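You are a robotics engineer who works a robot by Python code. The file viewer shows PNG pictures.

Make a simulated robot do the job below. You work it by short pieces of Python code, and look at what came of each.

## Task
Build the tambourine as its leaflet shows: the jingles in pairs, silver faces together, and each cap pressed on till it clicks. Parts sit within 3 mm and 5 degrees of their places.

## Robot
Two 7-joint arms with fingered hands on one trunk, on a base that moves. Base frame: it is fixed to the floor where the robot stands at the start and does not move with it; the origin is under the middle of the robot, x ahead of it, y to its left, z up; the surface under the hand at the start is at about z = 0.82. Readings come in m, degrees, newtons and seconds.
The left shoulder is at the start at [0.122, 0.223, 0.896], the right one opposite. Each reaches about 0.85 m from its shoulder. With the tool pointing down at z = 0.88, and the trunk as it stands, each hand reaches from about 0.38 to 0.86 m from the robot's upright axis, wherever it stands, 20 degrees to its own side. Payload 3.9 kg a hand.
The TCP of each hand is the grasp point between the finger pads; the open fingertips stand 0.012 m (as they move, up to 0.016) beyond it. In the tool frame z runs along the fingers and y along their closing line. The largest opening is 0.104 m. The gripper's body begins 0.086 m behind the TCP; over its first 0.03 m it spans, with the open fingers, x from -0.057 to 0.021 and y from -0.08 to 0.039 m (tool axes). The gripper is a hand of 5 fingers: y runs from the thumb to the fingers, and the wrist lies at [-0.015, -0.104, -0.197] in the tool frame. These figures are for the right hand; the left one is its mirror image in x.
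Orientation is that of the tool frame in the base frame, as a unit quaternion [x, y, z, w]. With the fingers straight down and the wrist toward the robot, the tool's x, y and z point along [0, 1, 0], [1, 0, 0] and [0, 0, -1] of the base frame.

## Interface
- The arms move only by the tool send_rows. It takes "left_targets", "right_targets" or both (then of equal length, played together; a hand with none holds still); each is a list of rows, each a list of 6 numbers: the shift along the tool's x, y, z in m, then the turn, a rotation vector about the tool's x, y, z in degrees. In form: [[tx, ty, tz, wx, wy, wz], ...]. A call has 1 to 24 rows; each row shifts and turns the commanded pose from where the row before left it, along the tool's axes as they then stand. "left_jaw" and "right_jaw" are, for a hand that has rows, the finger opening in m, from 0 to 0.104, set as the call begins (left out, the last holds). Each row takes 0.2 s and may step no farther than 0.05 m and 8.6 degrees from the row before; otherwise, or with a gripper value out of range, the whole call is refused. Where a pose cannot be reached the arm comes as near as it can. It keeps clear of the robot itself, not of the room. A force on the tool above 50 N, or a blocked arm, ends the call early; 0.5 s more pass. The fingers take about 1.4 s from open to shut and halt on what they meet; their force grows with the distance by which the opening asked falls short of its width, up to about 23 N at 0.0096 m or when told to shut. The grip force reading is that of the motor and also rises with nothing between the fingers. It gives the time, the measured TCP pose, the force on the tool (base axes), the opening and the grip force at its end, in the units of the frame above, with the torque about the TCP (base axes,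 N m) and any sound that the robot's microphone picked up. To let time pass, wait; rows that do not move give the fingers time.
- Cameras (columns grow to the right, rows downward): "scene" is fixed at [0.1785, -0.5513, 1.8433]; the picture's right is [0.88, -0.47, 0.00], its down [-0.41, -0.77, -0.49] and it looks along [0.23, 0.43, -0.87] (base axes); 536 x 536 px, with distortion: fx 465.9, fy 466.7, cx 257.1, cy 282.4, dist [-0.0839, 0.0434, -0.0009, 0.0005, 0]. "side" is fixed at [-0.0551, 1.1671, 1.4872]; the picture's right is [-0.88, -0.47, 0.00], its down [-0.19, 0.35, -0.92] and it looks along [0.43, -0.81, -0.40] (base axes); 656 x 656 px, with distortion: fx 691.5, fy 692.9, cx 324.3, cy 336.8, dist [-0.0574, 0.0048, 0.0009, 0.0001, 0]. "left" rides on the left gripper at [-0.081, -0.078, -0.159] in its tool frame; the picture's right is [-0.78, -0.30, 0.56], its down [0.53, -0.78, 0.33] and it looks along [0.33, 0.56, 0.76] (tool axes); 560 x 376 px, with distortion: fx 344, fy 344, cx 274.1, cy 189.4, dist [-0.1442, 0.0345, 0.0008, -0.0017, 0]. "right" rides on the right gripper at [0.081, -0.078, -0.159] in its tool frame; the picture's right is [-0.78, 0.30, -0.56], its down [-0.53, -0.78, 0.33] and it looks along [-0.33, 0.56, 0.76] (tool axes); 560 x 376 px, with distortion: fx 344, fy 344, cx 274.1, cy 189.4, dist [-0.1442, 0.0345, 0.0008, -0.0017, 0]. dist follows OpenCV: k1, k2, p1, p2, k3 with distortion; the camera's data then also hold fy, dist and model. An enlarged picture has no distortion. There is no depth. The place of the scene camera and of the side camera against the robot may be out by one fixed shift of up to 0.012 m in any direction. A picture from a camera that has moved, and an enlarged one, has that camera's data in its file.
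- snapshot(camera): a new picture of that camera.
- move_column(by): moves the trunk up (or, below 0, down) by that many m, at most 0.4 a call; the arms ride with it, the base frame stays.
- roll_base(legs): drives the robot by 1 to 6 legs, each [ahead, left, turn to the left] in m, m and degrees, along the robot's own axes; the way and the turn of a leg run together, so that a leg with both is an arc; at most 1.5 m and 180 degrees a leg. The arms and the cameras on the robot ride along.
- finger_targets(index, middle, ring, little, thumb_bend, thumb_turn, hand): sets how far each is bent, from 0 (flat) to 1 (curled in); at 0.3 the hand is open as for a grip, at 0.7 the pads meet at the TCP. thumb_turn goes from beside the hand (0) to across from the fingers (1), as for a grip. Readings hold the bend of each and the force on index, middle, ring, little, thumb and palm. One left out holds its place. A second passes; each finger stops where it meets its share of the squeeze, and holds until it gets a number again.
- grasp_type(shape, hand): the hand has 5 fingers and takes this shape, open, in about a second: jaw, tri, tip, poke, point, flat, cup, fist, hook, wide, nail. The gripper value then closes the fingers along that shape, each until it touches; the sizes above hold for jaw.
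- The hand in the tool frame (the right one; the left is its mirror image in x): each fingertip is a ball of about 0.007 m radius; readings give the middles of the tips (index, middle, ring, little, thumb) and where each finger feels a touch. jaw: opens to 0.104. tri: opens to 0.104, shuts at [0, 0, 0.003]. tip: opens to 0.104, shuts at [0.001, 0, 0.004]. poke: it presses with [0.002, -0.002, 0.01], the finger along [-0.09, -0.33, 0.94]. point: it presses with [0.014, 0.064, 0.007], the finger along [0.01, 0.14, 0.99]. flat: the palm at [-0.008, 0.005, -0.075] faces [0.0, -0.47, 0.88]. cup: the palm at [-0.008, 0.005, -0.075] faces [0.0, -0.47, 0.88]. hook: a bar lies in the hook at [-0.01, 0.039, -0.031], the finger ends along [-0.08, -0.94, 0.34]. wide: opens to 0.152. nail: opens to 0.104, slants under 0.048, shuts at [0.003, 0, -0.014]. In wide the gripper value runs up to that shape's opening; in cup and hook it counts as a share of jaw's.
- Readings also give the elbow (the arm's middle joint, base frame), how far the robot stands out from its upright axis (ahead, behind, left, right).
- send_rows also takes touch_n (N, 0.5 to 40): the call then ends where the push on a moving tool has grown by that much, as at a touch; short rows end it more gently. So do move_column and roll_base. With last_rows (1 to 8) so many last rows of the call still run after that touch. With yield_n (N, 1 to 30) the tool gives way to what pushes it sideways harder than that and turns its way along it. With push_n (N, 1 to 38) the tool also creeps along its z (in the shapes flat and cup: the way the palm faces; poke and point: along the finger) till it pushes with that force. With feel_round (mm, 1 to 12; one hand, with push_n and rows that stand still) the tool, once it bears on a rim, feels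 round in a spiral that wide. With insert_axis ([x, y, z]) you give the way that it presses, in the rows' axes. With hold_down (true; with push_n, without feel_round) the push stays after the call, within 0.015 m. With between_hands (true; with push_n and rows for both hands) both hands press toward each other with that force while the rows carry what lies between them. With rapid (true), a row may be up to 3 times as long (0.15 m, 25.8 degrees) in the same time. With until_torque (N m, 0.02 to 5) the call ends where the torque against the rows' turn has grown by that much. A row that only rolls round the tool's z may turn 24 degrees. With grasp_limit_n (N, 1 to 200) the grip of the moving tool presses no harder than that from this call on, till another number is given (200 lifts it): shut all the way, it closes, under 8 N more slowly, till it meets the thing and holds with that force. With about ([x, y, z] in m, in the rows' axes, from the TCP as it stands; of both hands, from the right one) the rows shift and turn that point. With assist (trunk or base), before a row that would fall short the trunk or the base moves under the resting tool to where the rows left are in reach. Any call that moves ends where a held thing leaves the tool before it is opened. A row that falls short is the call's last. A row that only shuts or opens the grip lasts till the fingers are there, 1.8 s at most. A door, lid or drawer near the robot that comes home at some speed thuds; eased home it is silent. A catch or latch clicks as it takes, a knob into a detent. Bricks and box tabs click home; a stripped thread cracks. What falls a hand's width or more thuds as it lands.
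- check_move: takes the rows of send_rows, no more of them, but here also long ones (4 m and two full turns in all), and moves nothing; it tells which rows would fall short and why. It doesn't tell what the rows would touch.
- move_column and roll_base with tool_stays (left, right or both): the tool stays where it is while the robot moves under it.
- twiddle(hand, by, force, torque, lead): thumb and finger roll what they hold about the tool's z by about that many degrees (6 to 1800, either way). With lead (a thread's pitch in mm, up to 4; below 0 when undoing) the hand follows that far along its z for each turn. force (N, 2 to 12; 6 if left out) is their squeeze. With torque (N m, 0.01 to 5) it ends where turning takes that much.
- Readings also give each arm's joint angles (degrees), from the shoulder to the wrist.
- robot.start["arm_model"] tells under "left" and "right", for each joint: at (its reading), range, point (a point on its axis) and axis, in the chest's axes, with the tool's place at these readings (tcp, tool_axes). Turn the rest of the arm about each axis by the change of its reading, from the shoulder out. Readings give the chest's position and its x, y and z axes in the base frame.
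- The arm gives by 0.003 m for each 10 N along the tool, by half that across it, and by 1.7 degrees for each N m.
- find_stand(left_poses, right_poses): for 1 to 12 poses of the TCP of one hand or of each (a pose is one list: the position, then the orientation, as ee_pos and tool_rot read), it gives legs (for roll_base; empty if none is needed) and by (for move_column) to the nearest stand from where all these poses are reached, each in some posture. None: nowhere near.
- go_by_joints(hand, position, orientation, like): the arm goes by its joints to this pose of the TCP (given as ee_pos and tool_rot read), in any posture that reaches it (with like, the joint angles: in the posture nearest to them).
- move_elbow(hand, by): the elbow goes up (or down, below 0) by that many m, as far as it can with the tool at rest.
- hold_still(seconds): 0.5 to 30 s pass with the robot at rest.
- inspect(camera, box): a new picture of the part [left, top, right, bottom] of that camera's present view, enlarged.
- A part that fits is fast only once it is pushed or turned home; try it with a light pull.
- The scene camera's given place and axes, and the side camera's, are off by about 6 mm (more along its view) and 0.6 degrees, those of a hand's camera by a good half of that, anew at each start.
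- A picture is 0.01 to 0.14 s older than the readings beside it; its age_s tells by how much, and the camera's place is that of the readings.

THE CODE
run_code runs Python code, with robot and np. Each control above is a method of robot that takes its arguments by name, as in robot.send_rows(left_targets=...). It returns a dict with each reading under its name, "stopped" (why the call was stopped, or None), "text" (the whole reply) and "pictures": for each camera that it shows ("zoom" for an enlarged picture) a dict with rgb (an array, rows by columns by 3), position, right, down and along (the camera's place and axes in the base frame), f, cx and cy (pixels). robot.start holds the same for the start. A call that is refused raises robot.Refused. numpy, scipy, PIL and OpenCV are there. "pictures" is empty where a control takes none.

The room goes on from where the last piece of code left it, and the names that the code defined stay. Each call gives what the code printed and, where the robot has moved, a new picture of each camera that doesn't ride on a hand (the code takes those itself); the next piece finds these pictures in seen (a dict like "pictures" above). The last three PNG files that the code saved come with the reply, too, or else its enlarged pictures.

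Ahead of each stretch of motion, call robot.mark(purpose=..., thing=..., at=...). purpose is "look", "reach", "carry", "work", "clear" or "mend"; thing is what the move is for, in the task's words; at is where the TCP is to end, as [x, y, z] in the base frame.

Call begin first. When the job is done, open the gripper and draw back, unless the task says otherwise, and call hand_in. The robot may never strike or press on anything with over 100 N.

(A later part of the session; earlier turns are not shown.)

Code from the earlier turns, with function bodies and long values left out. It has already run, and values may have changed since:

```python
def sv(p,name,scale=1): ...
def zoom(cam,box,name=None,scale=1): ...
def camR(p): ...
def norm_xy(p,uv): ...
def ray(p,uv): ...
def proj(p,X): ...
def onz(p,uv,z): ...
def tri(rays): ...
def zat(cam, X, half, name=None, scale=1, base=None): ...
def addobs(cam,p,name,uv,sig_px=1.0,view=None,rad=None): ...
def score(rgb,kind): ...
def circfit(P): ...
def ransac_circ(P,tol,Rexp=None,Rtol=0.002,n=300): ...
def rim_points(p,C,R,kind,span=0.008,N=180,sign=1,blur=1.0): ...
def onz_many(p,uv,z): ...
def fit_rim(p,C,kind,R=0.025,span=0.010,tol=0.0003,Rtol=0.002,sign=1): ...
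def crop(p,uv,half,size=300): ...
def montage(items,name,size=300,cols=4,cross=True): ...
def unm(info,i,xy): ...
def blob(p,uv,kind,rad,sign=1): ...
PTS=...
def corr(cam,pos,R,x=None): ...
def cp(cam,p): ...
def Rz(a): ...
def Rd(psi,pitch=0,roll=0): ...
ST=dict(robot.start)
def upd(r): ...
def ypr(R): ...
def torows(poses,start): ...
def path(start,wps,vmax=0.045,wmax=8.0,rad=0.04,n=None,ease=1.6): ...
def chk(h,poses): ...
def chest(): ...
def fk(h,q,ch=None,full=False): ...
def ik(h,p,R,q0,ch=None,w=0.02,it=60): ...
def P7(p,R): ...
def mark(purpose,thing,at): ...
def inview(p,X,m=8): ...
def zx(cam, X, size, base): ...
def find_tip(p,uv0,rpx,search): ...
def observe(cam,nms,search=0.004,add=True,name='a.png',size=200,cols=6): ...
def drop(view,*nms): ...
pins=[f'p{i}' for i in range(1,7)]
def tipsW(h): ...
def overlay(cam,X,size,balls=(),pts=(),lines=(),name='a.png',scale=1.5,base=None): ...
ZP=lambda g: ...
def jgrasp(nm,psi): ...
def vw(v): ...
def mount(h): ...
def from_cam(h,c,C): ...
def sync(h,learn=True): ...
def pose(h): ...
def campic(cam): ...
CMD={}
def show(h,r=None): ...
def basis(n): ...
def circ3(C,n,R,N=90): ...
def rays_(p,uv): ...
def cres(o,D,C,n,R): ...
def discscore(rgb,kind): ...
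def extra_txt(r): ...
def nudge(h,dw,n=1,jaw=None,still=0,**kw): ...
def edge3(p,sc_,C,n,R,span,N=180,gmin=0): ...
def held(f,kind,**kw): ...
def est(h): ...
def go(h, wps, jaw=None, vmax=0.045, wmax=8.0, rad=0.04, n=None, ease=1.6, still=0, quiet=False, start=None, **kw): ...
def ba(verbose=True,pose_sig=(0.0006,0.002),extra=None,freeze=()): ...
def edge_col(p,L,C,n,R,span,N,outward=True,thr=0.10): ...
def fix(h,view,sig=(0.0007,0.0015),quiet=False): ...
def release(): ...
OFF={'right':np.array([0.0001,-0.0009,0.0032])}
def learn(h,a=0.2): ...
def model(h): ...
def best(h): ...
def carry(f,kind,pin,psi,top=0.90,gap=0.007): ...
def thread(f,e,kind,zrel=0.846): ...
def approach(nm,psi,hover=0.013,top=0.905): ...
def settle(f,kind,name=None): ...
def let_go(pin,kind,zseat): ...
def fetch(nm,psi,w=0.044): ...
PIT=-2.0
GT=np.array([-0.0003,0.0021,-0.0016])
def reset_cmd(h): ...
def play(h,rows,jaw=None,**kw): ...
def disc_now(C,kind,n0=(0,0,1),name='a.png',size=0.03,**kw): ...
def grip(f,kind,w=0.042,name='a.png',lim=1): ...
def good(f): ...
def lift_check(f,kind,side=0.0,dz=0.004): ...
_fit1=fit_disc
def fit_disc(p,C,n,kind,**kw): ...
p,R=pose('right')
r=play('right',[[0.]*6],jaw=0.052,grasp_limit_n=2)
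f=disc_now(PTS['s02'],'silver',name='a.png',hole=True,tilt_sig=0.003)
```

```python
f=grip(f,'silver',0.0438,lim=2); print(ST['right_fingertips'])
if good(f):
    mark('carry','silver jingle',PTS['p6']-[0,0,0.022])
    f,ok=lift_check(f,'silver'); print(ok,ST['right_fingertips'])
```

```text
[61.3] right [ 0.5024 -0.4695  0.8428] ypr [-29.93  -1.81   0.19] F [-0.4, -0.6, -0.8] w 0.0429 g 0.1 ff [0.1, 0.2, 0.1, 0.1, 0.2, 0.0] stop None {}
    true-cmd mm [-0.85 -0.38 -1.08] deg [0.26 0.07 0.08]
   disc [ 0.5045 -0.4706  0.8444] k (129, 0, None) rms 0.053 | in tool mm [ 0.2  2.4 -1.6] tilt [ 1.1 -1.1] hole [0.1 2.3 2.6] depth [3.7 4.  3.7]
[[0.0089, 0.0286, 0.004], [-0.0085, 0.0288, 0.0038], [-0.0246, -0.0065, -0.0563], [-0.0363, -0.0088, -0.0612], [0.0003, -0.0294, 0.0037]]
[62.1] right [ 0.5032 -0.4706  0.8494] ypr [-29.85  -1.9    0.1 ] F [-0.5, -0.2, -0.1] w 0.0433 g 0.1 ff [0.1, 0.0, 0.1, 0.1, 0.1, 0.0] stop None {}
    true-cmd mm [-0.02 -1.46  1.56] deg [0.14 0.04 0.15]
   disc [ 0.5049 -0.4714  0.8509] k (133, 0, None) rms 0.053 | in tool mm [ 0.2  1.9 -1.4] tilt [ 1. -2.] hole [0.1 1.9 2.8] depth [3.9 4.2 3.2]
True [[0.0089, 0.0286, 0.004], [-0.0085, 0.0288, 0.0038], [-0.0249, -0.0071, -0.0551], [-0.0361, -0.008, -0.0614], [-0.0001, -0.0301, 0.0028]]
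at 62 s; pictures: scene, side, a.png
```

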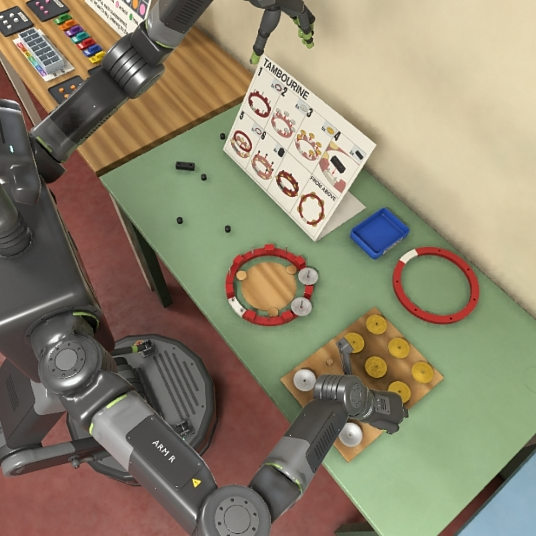

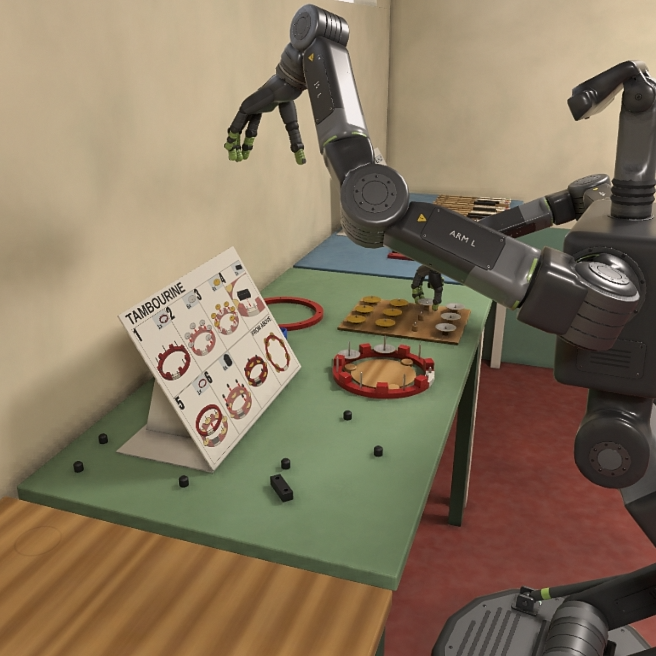

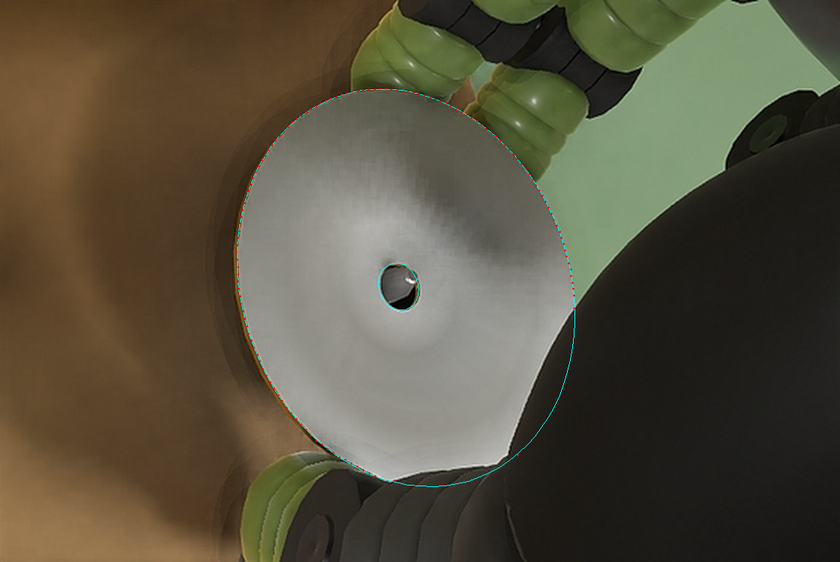

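```python
def reach_ok(h,ps_):
    rows=torows(ps_,(model(h),CMD[h][1]))
    if len(rows)>24: rows=torows(ps_[1::2]+[ps_[-1]],(model(h),CMD[h][1]))
    t=robot.check_move(**{h+'_targets':rows})['text'].split('\n')[0]
    if not t.startswith('every row'): print('REACH:',t); return False
    return True
def gom(h,wps,extra_check=(),**kw):
    pk={k:kw[k] for k in('vmax','wmax','rad','n','ease') if k in kw}
    ps_=path((model(h),CMD[h][1]),wps,**pk)
    if not reach_ok(h,ps_+list(extra_check)): raise RuntimeError('out of reach')
    r=go(h,wps,start=model(h),**kw); learn(h)
    if r['stopped']: raise RuntimeError(r['stopped'])
    return r
def carry(f,kind,pin,psi,top=0.90,gap=0.007):
    R=Rd(psi,PIT); p=model('right'); R1=CMD['right'][1]; tgt=PTS[pin]-R@f['Ht']+[0,0,gap]
    mark('carry',kind+' jingle',tgt-[0,0,0.03]); top=max(top,tgt[2]+0.018)
    gom('right',[(np.r_[p[:2],top],R1),(np.r_[tgt[:2],top+0.003],R),(tgt,R)],extra_check=[(tgt-[0,0,0.03],R)],vmax=0.032,wmax=6,rad=[0.025,0.03],ease=2.5,still=1)
    f=held(f,kind,name='b.png')
    v,o=observe('right',[q for q in pins if q!=pin],search=0.0022,name='c.png',add=True,size=150)
    pf,Rf=fix('right',v); e=pf+Rf@f['Ht']-PTS[pin]; em=best('right')+Rf@f['Ht']-PTS[pin]; print('hole - pin',(e*1000).round(1),'by model',(em*1000).round(1))
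    ok=np.linalg.norm((e-em)[:2])<0.0016 and np.abs(f['tl']).max()<10 and e[2]>0.002
    return f,e,ok
def approach(nm,psi,hover=0.013,top=0.905):
    kind='silver' if nm[0]=='s' else 'gold'; R=Rd(psi,PIT); g=PTS[nm]-R@GT; p=model('right'); R1=CMD['right'][1]
    mark('reach',kind+' jingle',g)
    gom('right',[(np.r_[p[:2],top],R1),(np.r_[g[:2],top-0.012],R),(g+[0,0,hover],R)],extra_check=[(g,R)],vmax=0.042,wmax=8,rad=[0.025,0.03],ease=2.2,still=1)
    return disc_now(PTS[nm],kind,name=None,hole=False,tilt_sig=0.003)
def settle(f,kind,name=None):
    for i in range(2):
        R=pose('right')[1]; r=nudge('right',R@(f['Ct']-GT),n=2 if i==0 else 1); learn('right')
        f=disc_now(pose('right')[0]+R@GT,kind,name=name,hole=False,tilt_sig=0.003); e=f['Ct']-GT
        if abs(e[0])<0.0012 and abs(e[1])<0.0009 and abs(e[2])<0.0011: return f,True
    return f,False
def fetch(nm,psi):
    kind='silver' if nm[0]=='s' else 'gold'
    f=approach(nm,psi); f,ok=settle(f,kind)
    if not ok: print('NOT CENTRED'); return f,False
    w=0.0438+0.8*max(f['Ct'][2]-GT[2],-0.001)*(f['Ct'][2]<GT[2])+0.4*max(f['Ct'][2]-GT[2],0)
    f=grip(f,kind,w,lim=2); return f,good(f)
GT=np.array([0.0,0.0021,-0.0016]); OFF['right']=np.array([-0.0003,-0.0005,0.0])
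f,e,ok=carry(f,'silver','p6',-30)
if ok and thread(f,e,'silver',0.847): print('seated',let_go('p6','silver',0.8362))
```

```text
[67.1] right [ 0.3818 -0.0138  0.8763] ypr [-30.01  -1.91  -0.12] F [0.2, 0.4, -0.3] w 0.0433 g 0.1 ff [0.1, 0.0, 0.0, 0.0, 0.1, 0.1] stop None {}
    true-cmd mm [ 1.24 -3.72 -0.83] deg [-0.06  0.14 -0.02]
    rows 21 err mm [ 1.2 -2.4 -1.1]
   disc [ 0.3838 -0.0148  0.8771] k (128, 56, -0.01) rms 0.053 | in tool mm [ 0.1  2.3 -0.6] tilt [ 1.3 -2.6] hole [-0.   2.3  3.6] depth [3.4 3.7 2.2]
right10 p3:[-0.55 -1.36] p4:[-0.36 -1.82] p5:[ 0.08 -2.02]
   fix mm [0.1 1.4 0.4] deg [-0.03 -0.04  0.04] res [0.2 0.2 0.2 0.3 0.2 0.3]
hole - pin [ 1.6 -1.4  5.6] by model [ 1.1 -2.   5.5]
[68.2] right [ 0.3798 -0.01    0.8668] ypr [-30.01  -2.09  -0.05] F [-0.2, 0.6, -0.8] w 0.0433 g 0.1 ff [0.0, 0.0, 0.0, 0.1, 0.1, 0.0] stop None {}
    true-cmd mm [ 0.84 -1.41  0.71] deg [-0.09 -0.06 -0.01]
   disc [ 0.3819 -0.011   0.8676] k (135, 0, None) rms 0.056 | in tool mm [ 0.2  2.4 -0.7] tilt [ 0.3 -4.5] hole [0.2 2.6 3.5] depth [4.3 4.3 1.5]
[69.0] right [ 0.3795 -0.0098  0.8463] ypr [-29.97  -1.95  -0.1 ] F [0.8, -0.2, -0.1] w 0.0433 g 0.0 ff [0.1, 0.0, 0.1, 0.0, 0.0, 0.1] stop None {}
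    true-cmd mm [ 0.6  -1.22 -0.69] deg [-0.06  0.09  0.03]
   disc [ 0.3828 -0.0124  0.8363] k (175, 0, None) rms 0.047 | in tool mm [-0.2  4.2 10.2] tilt [-0.1  0.1] hole [-0.2  4.1 14.4] depth [-8.4 -8.4 -7.4]
seated True
at 70 s; pictures: scene, side, c.png, b.png
```

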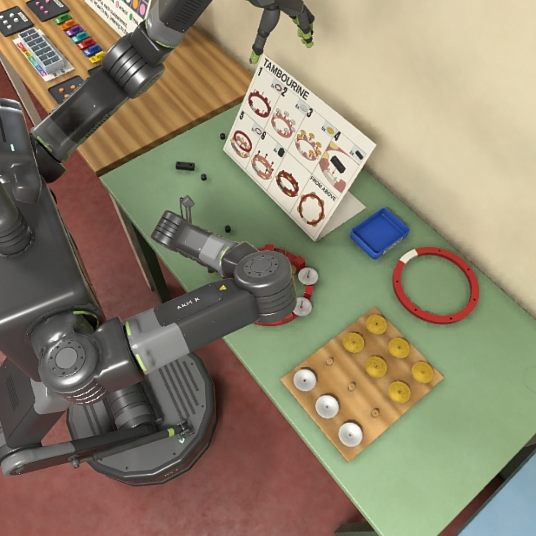

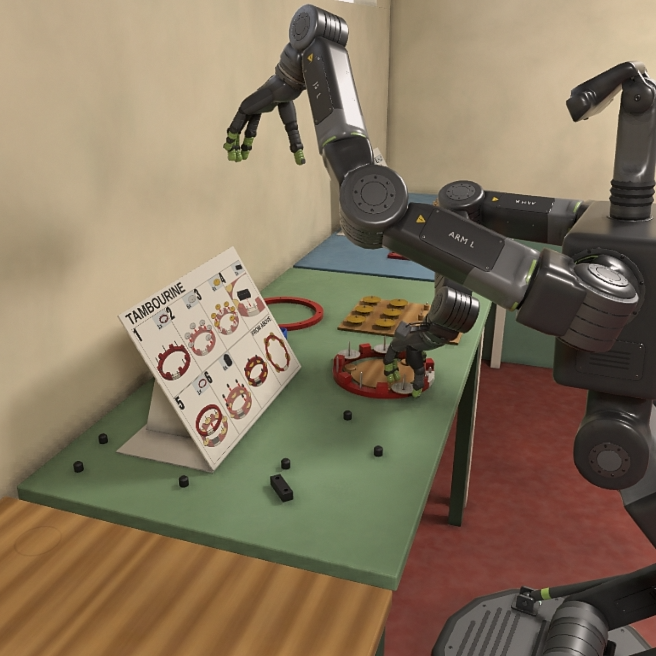

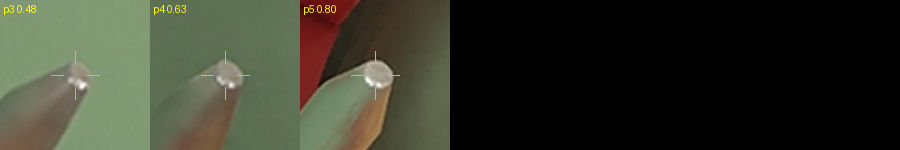

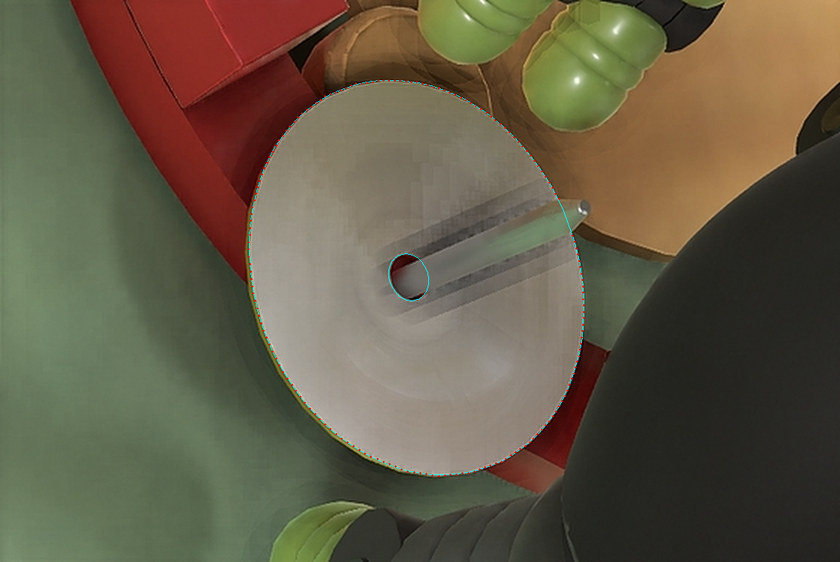

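```python
PIT=-3.0; GT=np.array([0.0,0.00175,-0.0022]); W0=0.0432
def fetch(nm,psi):
    kind='silver' if nm[0]=='s' else 'gold'
    f=approach(nm,psi); f,ok=settle(f,kind)
    if not ok: print('NOT CENTRED'); return f,False
    dz=f['Ct'][2]-GT[2]; w=W0+(0.9 if dz<0 else 0.5)*dz
    f=grip(f,kind,w,lim=2); return f,good(f) and ST['right_finger forces'][4]<0.5
f,ok=fetch('s10',10); print(ok)
```

```text
[73.2] right [ 0.4049 -0.3375  0.8537] ypr [ 9.96 -3.08  0.01] F [0.2, -0.3, 0.3] w 0.0567 g 0.0 ff [0.1, 0.0, 0.1, 0.1, 0.2, 0.0] stop None {}
    true-cmd mm [ 0.39 -2.83 -2.43] deg [ 0.02 -0.08 -0.04]
    rows 13 err mm [ 0.3 -1.7 -1.3]
   disc [ 0.4061 -0.3348  0.845 ] k (179, 0, None) rms 0.048 | in tool mm [2.4 1.2 8.8] tilt [-0.1  0.1] hole [ 2.4  1.  13. ] depth [-7.6 -7.7 -5.4]
   disc [ 0.4068 -0.3357  0.8459] k (147, 0, None) rms 0.053 | in tool mm [-1.3  1.1 -0.8] tilt [0. 0.] hole [-1.3  0.9  3.3] depth [2.  2.  4.1]
   disc [ 0.4055 -0.3349  0.8449] k (151, 0, None) rms 0.05 | in tool mm [ 0.4  1.4 -2.3] tilt [-0.1  0.1] hole [0.4 1.1 1.9] depth [3.4 3.4 5.6]
[75.4] right [ 0.4042 -0.3352  0.8426] ypr [10.01 -3.09 -0.04] F [-0.5, 0.8, 0.2] w 0.0437 g 0.1 ff [0.2, 0.0, 0.1, 0.0, 0.1, 0.1] stop None {}
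    true-cmd mm [ 0.4  -1.53 -1.16] deg [-0.03 -0.1   0.01]
   disc [ 0.4062 -0.335   0.8448] k (135, 0, None) rms 0.05 | in tool mm [-0.1  2.1 -2.2] tilt [-0.9  1.1] hole [0.  1.8 2. ] depth [3.  2.8 6. ]
True
at 76 s; pictures: scene, side, a.png
```

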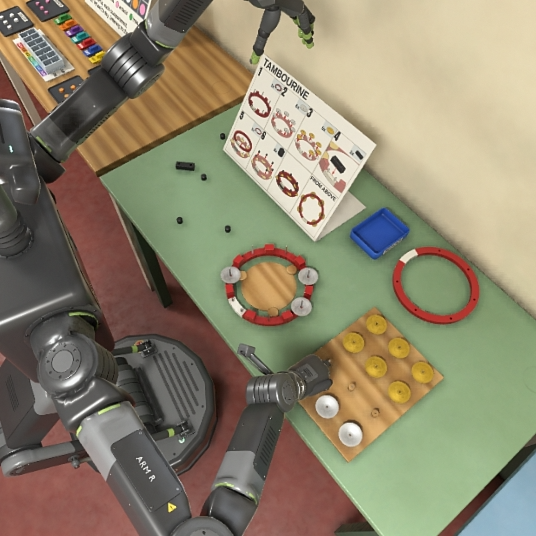

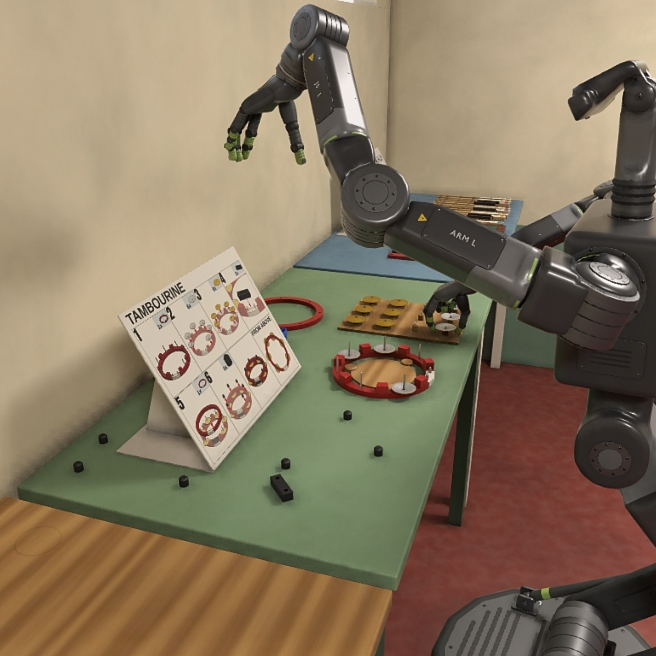

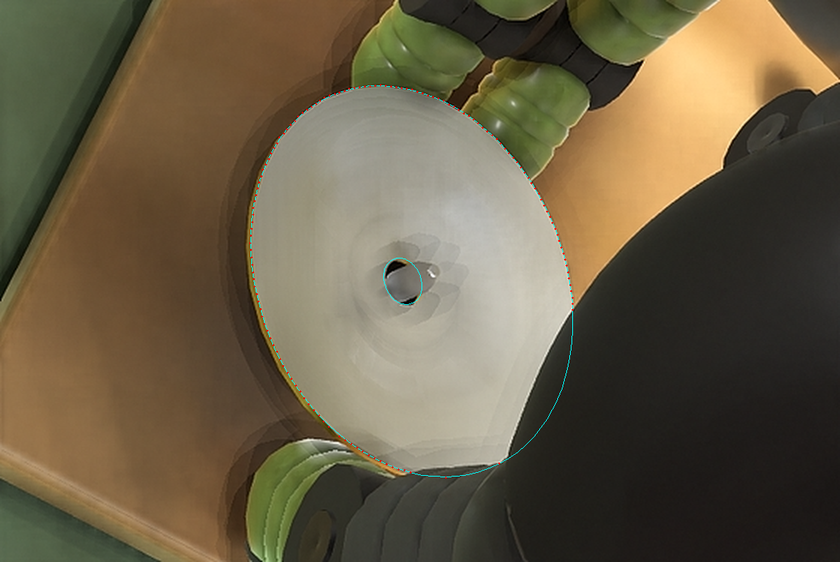

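```python
def settle(f,kind,name=None,hover=0.013):
    for i in range(2):
        R=pose('right')[1]; d=R@(f['Ct']-GT)
        if i==0: d=np.array([0,0,-hover])+0.55*(d-np.array([0,0,-hover]))
        else: d=d*0.8
        r=nudge('right',d,n=2 if i==0 else 1); learn('right')
        f=disc_now(pose('right')[0]+R@GT,kind,name=name,hole=False,tilt_sig=0.003); e=f['Ct']-GT
        if abs(e[0])<0.0012 and abs(e[1])<0.0009 and -0.0012<e[2]<0.0008: return f,True
    return f,False
def deliver(f,kind,pin,psi,zrel,zseat,check=True):
    mark('carry',kind+' jingle',PTS[pin]-[0,0,0.022])
    if check:
        f,ok=lift_check(f,kind)
        if not ok: print('HOLD DOUBTFUL'); return f,None,False
    f,e,ok=carry(f,kind,pin,psi)
    if not ok: print('LINE-UP DOUBTFUL'); return f,e,False
    if not thread(f,e,kind,zrel): return f,e,False
    ok=let_go(pin,kind,zseat); print('seated',ok); return f,e,ok
f,e,ok=deliver(f,'silver','p5',58,0.846,0.8362)
```

```text
[76.3] right [ 0.4035 -0.3352  0.8463] ypr [10.03 -3.16 -0.07] F [0.6, 0.3, -0.2] w 0.0446 g 0.1 ff [0.2, 0.2, 0.1, 0.1, 0.1, 0.0] stop None {}
    true-cmd mm [-0.28 -1.53 -1.42] deg [-0.04 -0.17  0.03]
   disc [ 0.4053 -0.3351  0.8486] k (136, 0, None) rms 0.053 | in tool mm [-0.2  1.9 -2.2] tilt [-1.4 -0.4] hole [-0.1  1.7  2. ] depth [3.7 3.3 5.3]
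[80.8] right [0.462  0.0186 0.8746] ypr [58.   -2.81  0.12] F [0.2, -0.2, 0.3] w 0.0446 g 0.1 ff [0.1, 0.1, 0.0, 0.1, 0.2, 0.1] stop None {}
    true-cmd mm [ 0.82 -3.15 -2.21] deg [-0.1  0.2  0. ]
    rows 17 err mm [-0.  -1.3 -1.3]
   disc [0.4635 0.0197 0.8767] k (132, 60, -0.03) rms 0.06 | in tool mm [-0.7  1.8 -2. ] tilt [-0.9 -0. ] hole [-0.6  1.6  2.2] depth [3.4 3.2 5.1]
right11 
   fix mm [0. 0. 0.] deg [0. 0. 0.] res []
hole - pin [ 0.4 -1.6  5.5] by model [ 0.4 -1.2  5.9]
[82.0] right [0.4605 0.0208 0.864 ] ypr [57.93 -2.72  0.17] F [-0.6, -0.7, -0.4] w 0.0446 g 0.0 ff [0.1, 0.2, 0.1, 0.1, 0.2, 0.0] stop None {}
    true-cmd mm [-0.27 -2.57 -1.83] deg [-0.15  0.29 -0.07]
   disc [0.4622 0.0216 0.8661] k (129, 0, None) rms 0.055 | in tool mm [-1.1  1.6 -2. ] tilt [0.7 0.5] hole [-1.1  1.4  2.2] depth [3.1 3.3 5.3]
[82.9] right [0.4594 0.0197 0.8427] ypr [58.   -2.75  0.21] F [-0.3, -0.2, -0.7] w 0.0446 g 0.1 ff [0.1, 0.1, 0.0, 0.0, 0.1, 0.0] stop None {}
    true-cmd mm [-1.36 -3.67 -3.01] deg [-0.1   0.31  0.01]
   disc [0.4619 0.0209 0.8352] k (174, 0, None) rms 0.046 | in tool mm [-1.5  1.9  7.9] tilt [-0.   0.1] hole [-1.5  1.7 12.1] depth [-6.6 -6.5 -4.7]
seated True
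at 84 s; pictures: scene, side, a.png, b.png
```

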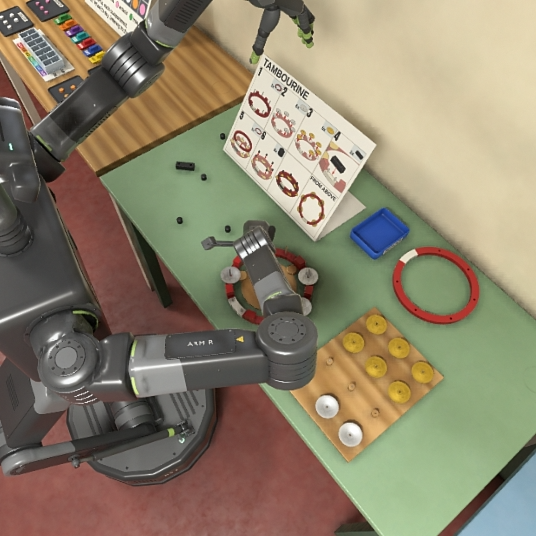

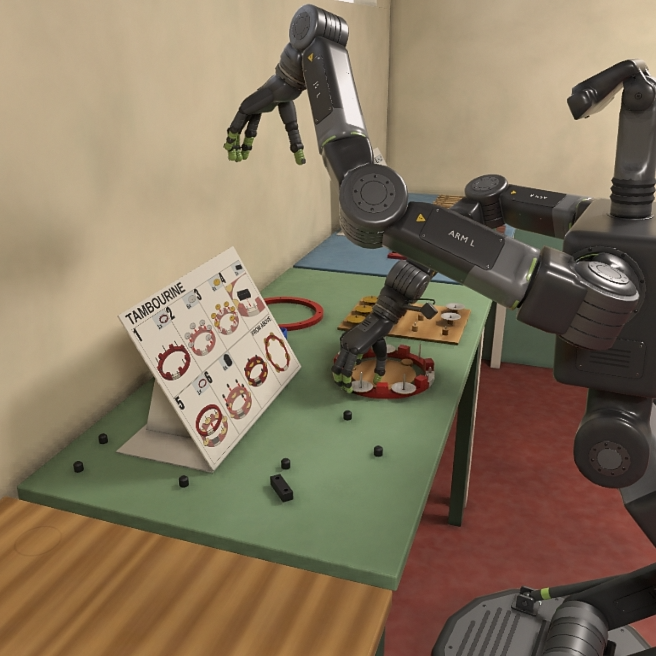

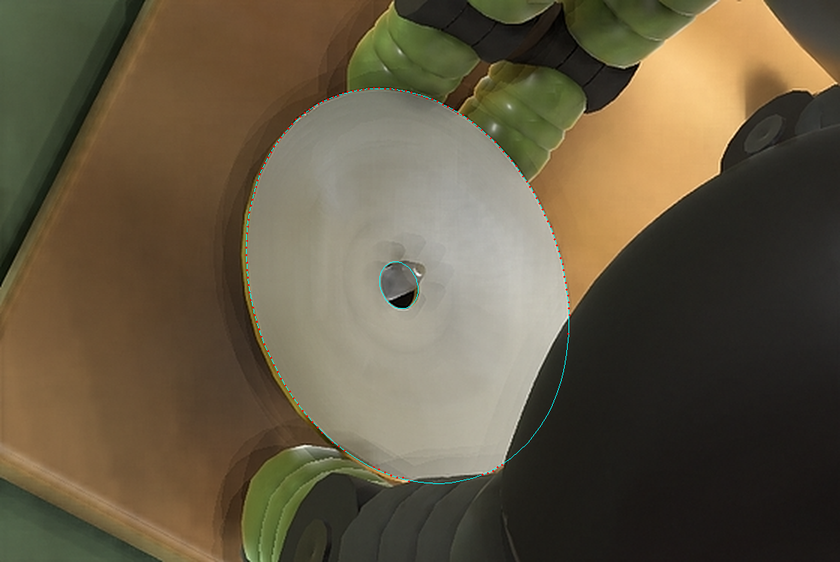

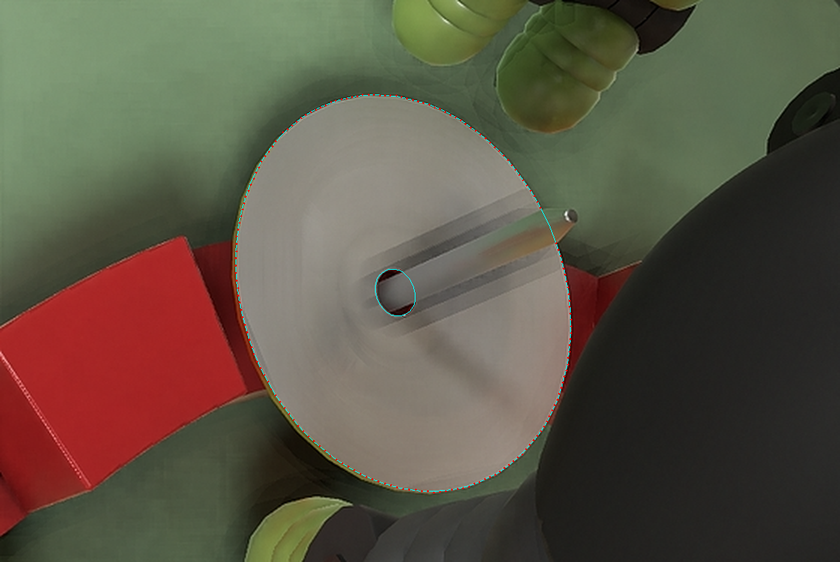

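```python
OFF['right']=np.array([-0.0002,-0.0022,-0.0018])
def gop(h,ps_,extra_check=(),still=1,jaw=None,**kw):
    if not reach_ok(h,list(ps_)+list(extra_check)): raise RuntimeError('out of reach')
    rows=torows(ps_,(model(h),CMD[h][1]))+[[0.]*6]*still
    r=play(h,rows,jaw=jaw,**kw); show(h,r); print('    rows',len(rows),'err mm',np.round((est(h)[0]-ps_[-1][0])*1000,1))
    if r['stopped'] and 'touch_n' not in kw: raise RuntimeError(r['stopped'])
    if not r['stopped']: learn(h)
    return r
def carry(f,kind,pin,psi,top=0.90,gap=0.007,pre=True):
    R=Rd(psi,PIT); p=model('right'); R1=CMD['right'][1]; tgt=PTS[pin]-R@f['Ht']+[0,0,gap]
    mark('carry',kind+' jingle',tgt-[0,0,0.03]); top=max(top,tgt[2]+0.018)
    ps_=[(p+[0,0,0.002],R1),(p+[0,0,0.006],R1)] if pre else []
    p=ps_[-1][0] if pre else p
    ps_+=path((p,R1),[(np.r_[p[:2],top],R1),(np.r_[tgt[:2],top+0.003],R),(tgt,R)],vmax=0.034,wmax=6,rad=[0.025,0.03],ease=2.5)
    gop('right',ps_,extra_check=[(tgt-[0,0,0.03],R)])
    f=held(f,kind,name='b.png')
    v,o=observe('right',[q for q in pins if q!=pin],search=0.0025,name='c.png',add=True,size=150)
    pf,Rf=fix('right',v); e=pf+Rf@f['Ht']-PTS[pin]; em=best('right')+Rf@f['Ht']-PTS[pin]; print('hole - pin',(e*1000).round(1),'by model',(em*1000).round(1))
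    ok=np.linalg.norm((e-em)[:2])<0.0016 and np.abs(f['tl']).max()<10 and e[2]>0.002 and f['k'][0]>90
    return f,e,ok
def deliver(f,kind,pin,psi,zrel,zseat,check=None):
    mark('carry',kind+' jingle',PTS[pin]-[0,0,0.022])
    if check is None: check=not(2.6<f['dep'][:2].min() and f['dep'][:2].max()<4.8 and f['dep'][2]>4.0 and np.abs(f['tl']).max()<3 and ST['right_finger forces'][4]<0.35)
    if check:
        f,ok=lift_check(f,kind)
        if not ok: print('HOLD DOUBTFUL'); return f,None,False
    f,e,ok=carry(f,kind,pin,psi,pre=not check)
    if not ok: print('LINE-UP DOUBTFUL'); return f,e,False
    if not thread(f,e,kind,zrel): return f,e,False
    learn('right'); ok=let_go(pin,kind,zseat); print('seated',ok); return f,e,ok
f,ok=fetch('s11',3); print('gripped',ok)
if ok: f,e,ok=deliver(f,'silver','p1',42,0.847,0.836)
```

```text
[87.9] right [ 0.4175 -0.4093  0.8555] ypr [ 3.29 -3.05  0.2 ] F [-0.7, 0.0, -0.4] w 0.0575 g 0.1 ff [0.1, 0.0, 0.0, 0.1, 0.0, 0.0] stop None {}
    true-cmd mm [ 0.45 -1.98 -2.22] deg [ 0.2  -0.04  0.3 ]
    rows 16 err mm [0.6 0.1 0.5]
   disc [ 0.4177 -0.4083  0.8446] k (180, 0, None) rms 0.045 | in tool mm [ 0.9 -0.4 10.8] tilt [-0.1  0.1] hole [ 0.9 -0.6 15. ] depth [-9.7 -9.7 -7.6]
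   disc [ 0.4185 -0.4098  0.8439] k (158, 0, None) rms 0.047 | in tool mm [ 0.6  1.1 -1.4] tilt [-0.  0.] hole [0.6 0.9 2.8] depth [2.5 2.5 4.7]
   disc [ 0.4175 -0.4088  0.8458] k (146, 0, None) rms 0.044 | in tool mm [-1.1  1.8 -3.3] tilt [-0. -0.] hole [-1.1  1.6  0.9] depth [4.5 4.5 6.6]
[90.8] right [ 0.4162 -0.4095  0.842 ] ypr [ 3.17 -3.15  0.09] F [0.2, 0.1, -0.9] w 0.0417 g 0.0 ff [0.1, 0.0, 0.0, 0.0, 0.1, 0.0] stop None {}
    true-cmd mm [ 0.4  -3.11 -1.99] deg [ 0.1  -0.15  0.17]
   disc [ 0.418  -0.4105  0.8441] k (120, 0, None) rms 0.056 | in tool mm [-1.1  1.9 -2.1] tilt [ 3.1 -1.5] hole [-1.4  1.8  2.1] depth [3.4 4.2 4.7]
gripped True
[91.7] right [ 0.4159 -0.4083  0.8461] ypr [ 3.19 -3.05  0.14] F [-0.2, -0.8, -0.9] w 0.0416 g 0.1 ff [0.1, 0.1, 0.0, 0.0, 0.1, 0.1] stop None {}
    true-cmd mm [ 0.16 -1.98 -1.9 ] deg [ 0.14 -0.04  0.2 ]
   disc [ 0.4179 -0.4089  0.8486] k (125, 0, None) rms 0.056 | in tool mm [-0.7  2.1 -2.5] tilt [ 4.3 -1.8] hole [-1.   2.   1.7] depth [3.8 4.9 4.9]
[94.5] right [ 0.4058 -0.166   0.8758] ypr [41.78 -3.03 -0.02] F [-1.0, -0.2, 0.0] w 0.0416 g 0.1 ff [0.0, 0.0, 0.1, 0.1, 0.2, 0.0] stop None {}
    true-cmd mm [ 0.09 -1.79 -1.66] deg [-0.   -0.04 -0.22]
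    rows 13 err mm [-0.2  1.2  0.3]
   disc [ 0.4079 -0.1652  0.8783] k (114, 46, -0.06) rms 0.06 | in tool mm [-0.9  2.2 -2.3] tilt [ 4.9 -2. ] hole [-1.2  2.2  1.9] depth [3.7 4.9 4.7]
right12 p4:[-0.83 -1.44] p6:[-0.05 -1.16]
   fix mm [ 0.   0.  -0.2] deg [-0.01 -0.04  0.05] res [0.  0.4 0.  0.4]
hole - pin [0.1 1.2 7.1] by model [0.1 0.8 7.1]
[95.7] right [ 0.4071 -0.1677  0.8638] ypr [41.74 -3.19  0.11] F [0.4, -0.5, 0.3] w 0.0416 g 0.1 ff [0.0, 0.1, 0.0, 0.1, 0.1, 0.0] stop None {}
    true-cmd mm [ 1.46 -2.29 -1.13] deg [ 0.21 -0.07 -0.25]
   disc [ 0.4089 -0.167   0.8667] k (124, 0, None) rms 0.05 | in tool mm [-0.6  2.  -2.8] tilt [ 4.7 -2. ] hole [-1.   1.9  1.3] depth [4.1 5.3 5.3]
[96.4] right [ 0.407  -0.1682  0.8438] ypr [41.76 -3.04  0.11] F [-0.7, 0.3, -0.3] w 0.0416 g 0.0 ff [0.1, 0.2, 0.0, 0.0, 0.0, 0.0] stop None {}
    true-cmd mm [ 1.37 -2.82 -2.03] deg [ 0.11  0.04 -0.24]
   disc [ 0.4092 -0.1653  0.8346] k (172, 0, None) rms 0.052 | in tool mm [ 0.5  3.1 10. ] tilt [0.  0.1] hole [ 0.5  2.8 14.2] depth [-8.7 -8.7 -6.6]
seated True
at 97 s; pictures: scene, side, a.png, c.png, b.png
```

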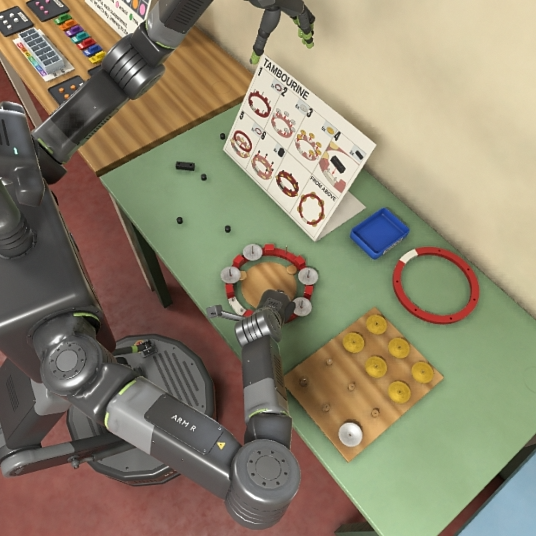

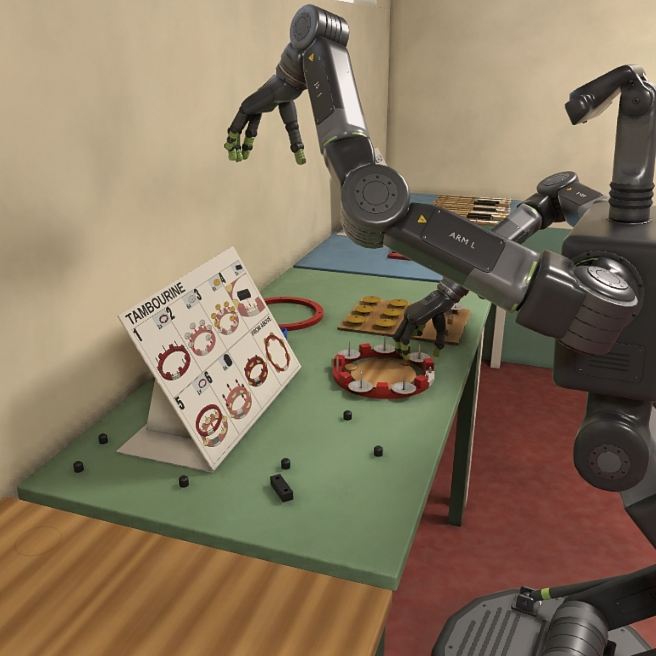

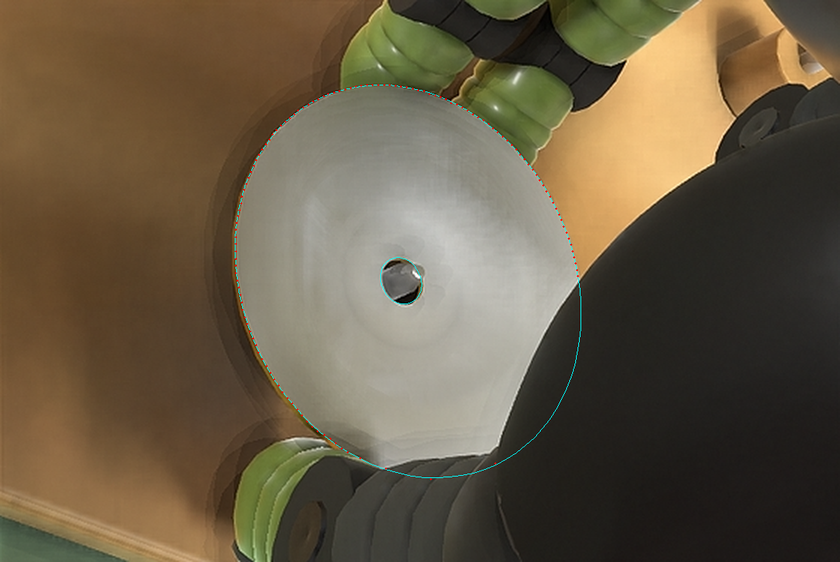

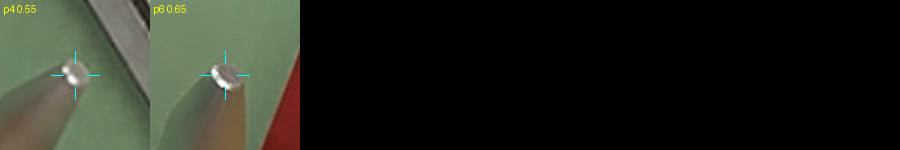

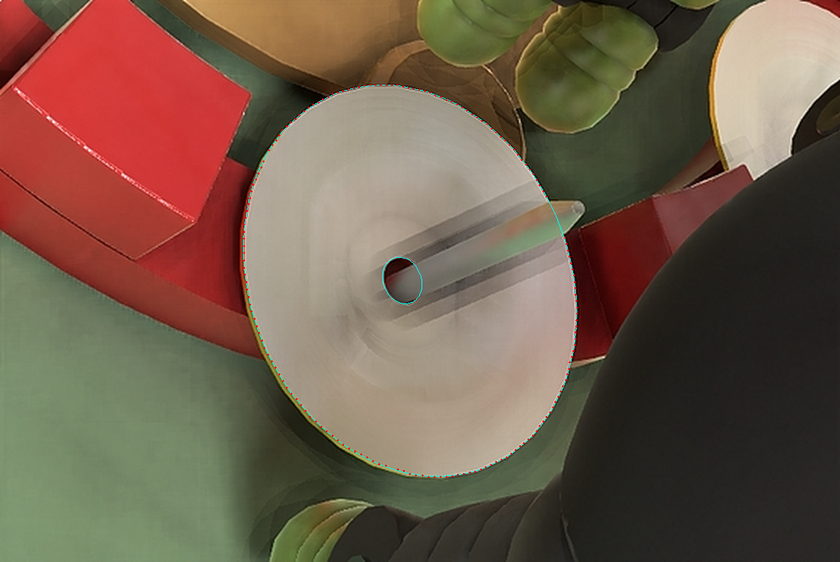

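```python
def settle(f,kind,name=None,hover=0.013):
    for i in range(3):
        R=pose('right')[1]; d=R@(f['Ct']-GT)
        if i==0: d=np.array([0,0,-hover])+0.65*(d-np.array([0,0,-hover]))
        else: d=d*0.7
        r=nudge('right',d,n=2 if i==0 else 1); learn('right')
        f=disc_now(pose('right')[0]+R@GT,kind,name=name,hole=False,tilt_sig=0.003); e=f['Ct']-GT
        if abs(e[0])<0.0013 and abs(e[1])<0.001 and -0.0013<e[2]<0.0009: return f,True
    return f,False
f,ok=fetch('s12',-5); print('gripped',ok)
if ok: f,e,ok=deliver(f,'silver','p4',15,0.846,0.836)
```

```text
[100.1] right [ 0.4286 -0.484   0.8556] ypr [-5.07 -2.99 -0.06] F [-0.2, 0.4, 0.1] w 0.0562 g 0.0 ff [0.1, 0.0, 0.0, 0.0, 0.0, 0.0] stop None {}
    true-cmd mm [-0.56 -3.   -1.54] deg [-0.06  0.02 -0.07]
    rows 13 err mm [-0.7 -0.3  0.2]
   disc [ 0.4299 -0.4843  0.8455] k (180, 0, None) rms 0.044 | in tool mm [-0.1  0.8 10.2] tilt [-0.1  0.1] hole [-0.1  0.5 14.4] depth [-9.  -9.  -6.9]
   disc [ 0.4307 -0.4823  0.8442] k (145, 0, None) rms 0.044 | in tool mm [-0.7  1.5 -2.3] tilt [-0.1 -0.1] hole [-0.6  1.3  1.9] depth [3.6 3.6 5.5]
[102.0] right [ 0.4293 -0.4814  0.8422] ypr [-5.   -3.03 -0.18] F [0.0, -0.6, -0.1] w 0.041 g 1.2 ff [0.2, 0.1, 0.0, 0.0, 0.3, 0.0] stop None {'right_touch': [None, None, None, None, [0.0011, -0.023, -0.0029]]}
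    true-cmd mm [ 0.35 -0.35 -2.4 ] deg [-0.18 -0.01 -0.  ]
   disc [ 0.4313 -0.4827  0.8443] k (122, 0, None) rms 0.055 | in tool mm [-1.1  2.2 -2. ] tilt [ 2.2 -1.4] hole [-1.2  2.1  2.2] depth [3.6 4.1 4.7]
gripped True
[103.6] right [ 0.4304 -0.4809  0.8766] ypr [-5.13 -2.96  0.04] F [-0.3, -0.1, 0.3] w 0.0401 g 0.0 ff [0.0, 0.1, 0.0, 0.0, 0.0, 0.0] stop stopped in row 6 (right hand): the held thing left the tool; the commanded pose is now the measured one {'stopped in row 6 (right hand)': 'the held thing left the tool; the commanded pose is now the measured one'}
    true-cmd mm [0.33 0.64 0.08] deg [-0.05 -0.02 -0.01]
    rows 22 err mm [-105.8 -461.8   -0. ]
Traceback (most recent call last):
  File "code60", line 12, in <module>
    if ok: f,e,ok=deliver(f,'silver','p4',15,0.846,0.836)
                  ~~~~~~~^^^^^^^^^^^^^^^^^^^^^^^^^^^^^^^^
  File "code59", line 28, in deliver
    f,e,ok=carry(f,kind,pin,psi,pre=not check)
           ~~~~~^^^^^^^^^^^^^^^^^^^^^^^^^^^^^^
  File "code59", line 16, in carry
    gop('right',ps_,extra_check=[(tgt-[0,0,0.03],R)])
    ~~~^^^^^^^^^^^^^^^^^^^^^^^^^^^^^^^^^^^^^^^^^^^^^^
  File "code59", line 7, in gop
    if r['stopped'] and 'touch_n' not in kw: raise RuntimeError(r['stopped'])
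                                             ^^^^^^^^^^^^^^^^^^^^^^^^^^^^^^^^
RuntimeError: stopped in row 6 (right hand): the held thing left the tool; the commanded pose is now the measured one
at 104 s; pictures: scene, side, a.png
```

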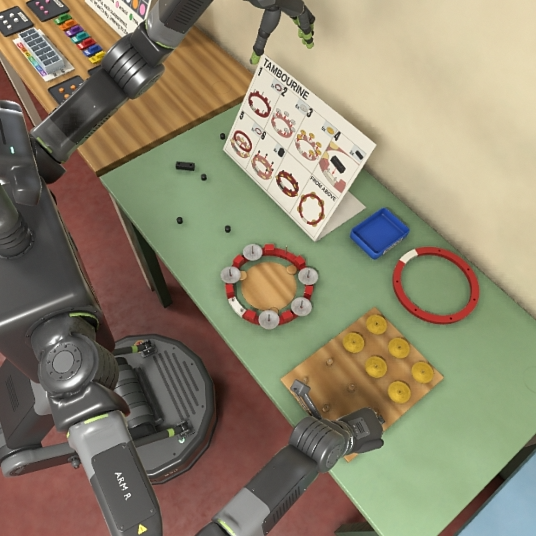

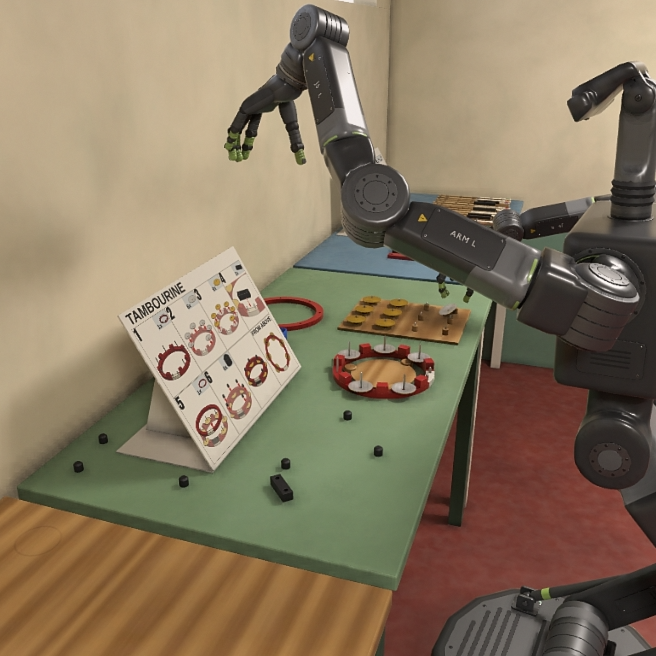

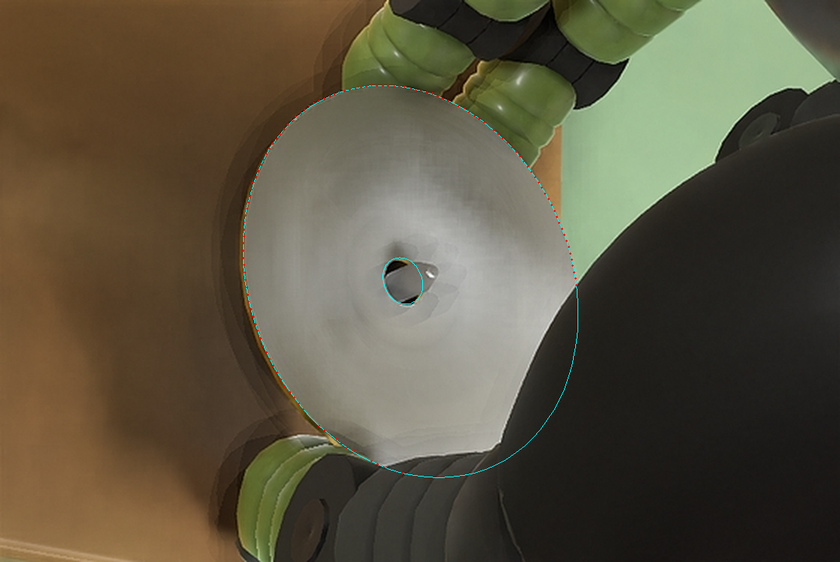

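```python
sync('right',False)
overlay('right',PTS['s12']-[0,0,0.008],0.05,name='a.png',scale=2)
overlay('side',PTS['s12']-[0,0,0.008],0.04,name='b.png');
```

```text
at 104 s; pictures: a.png, b.png
```

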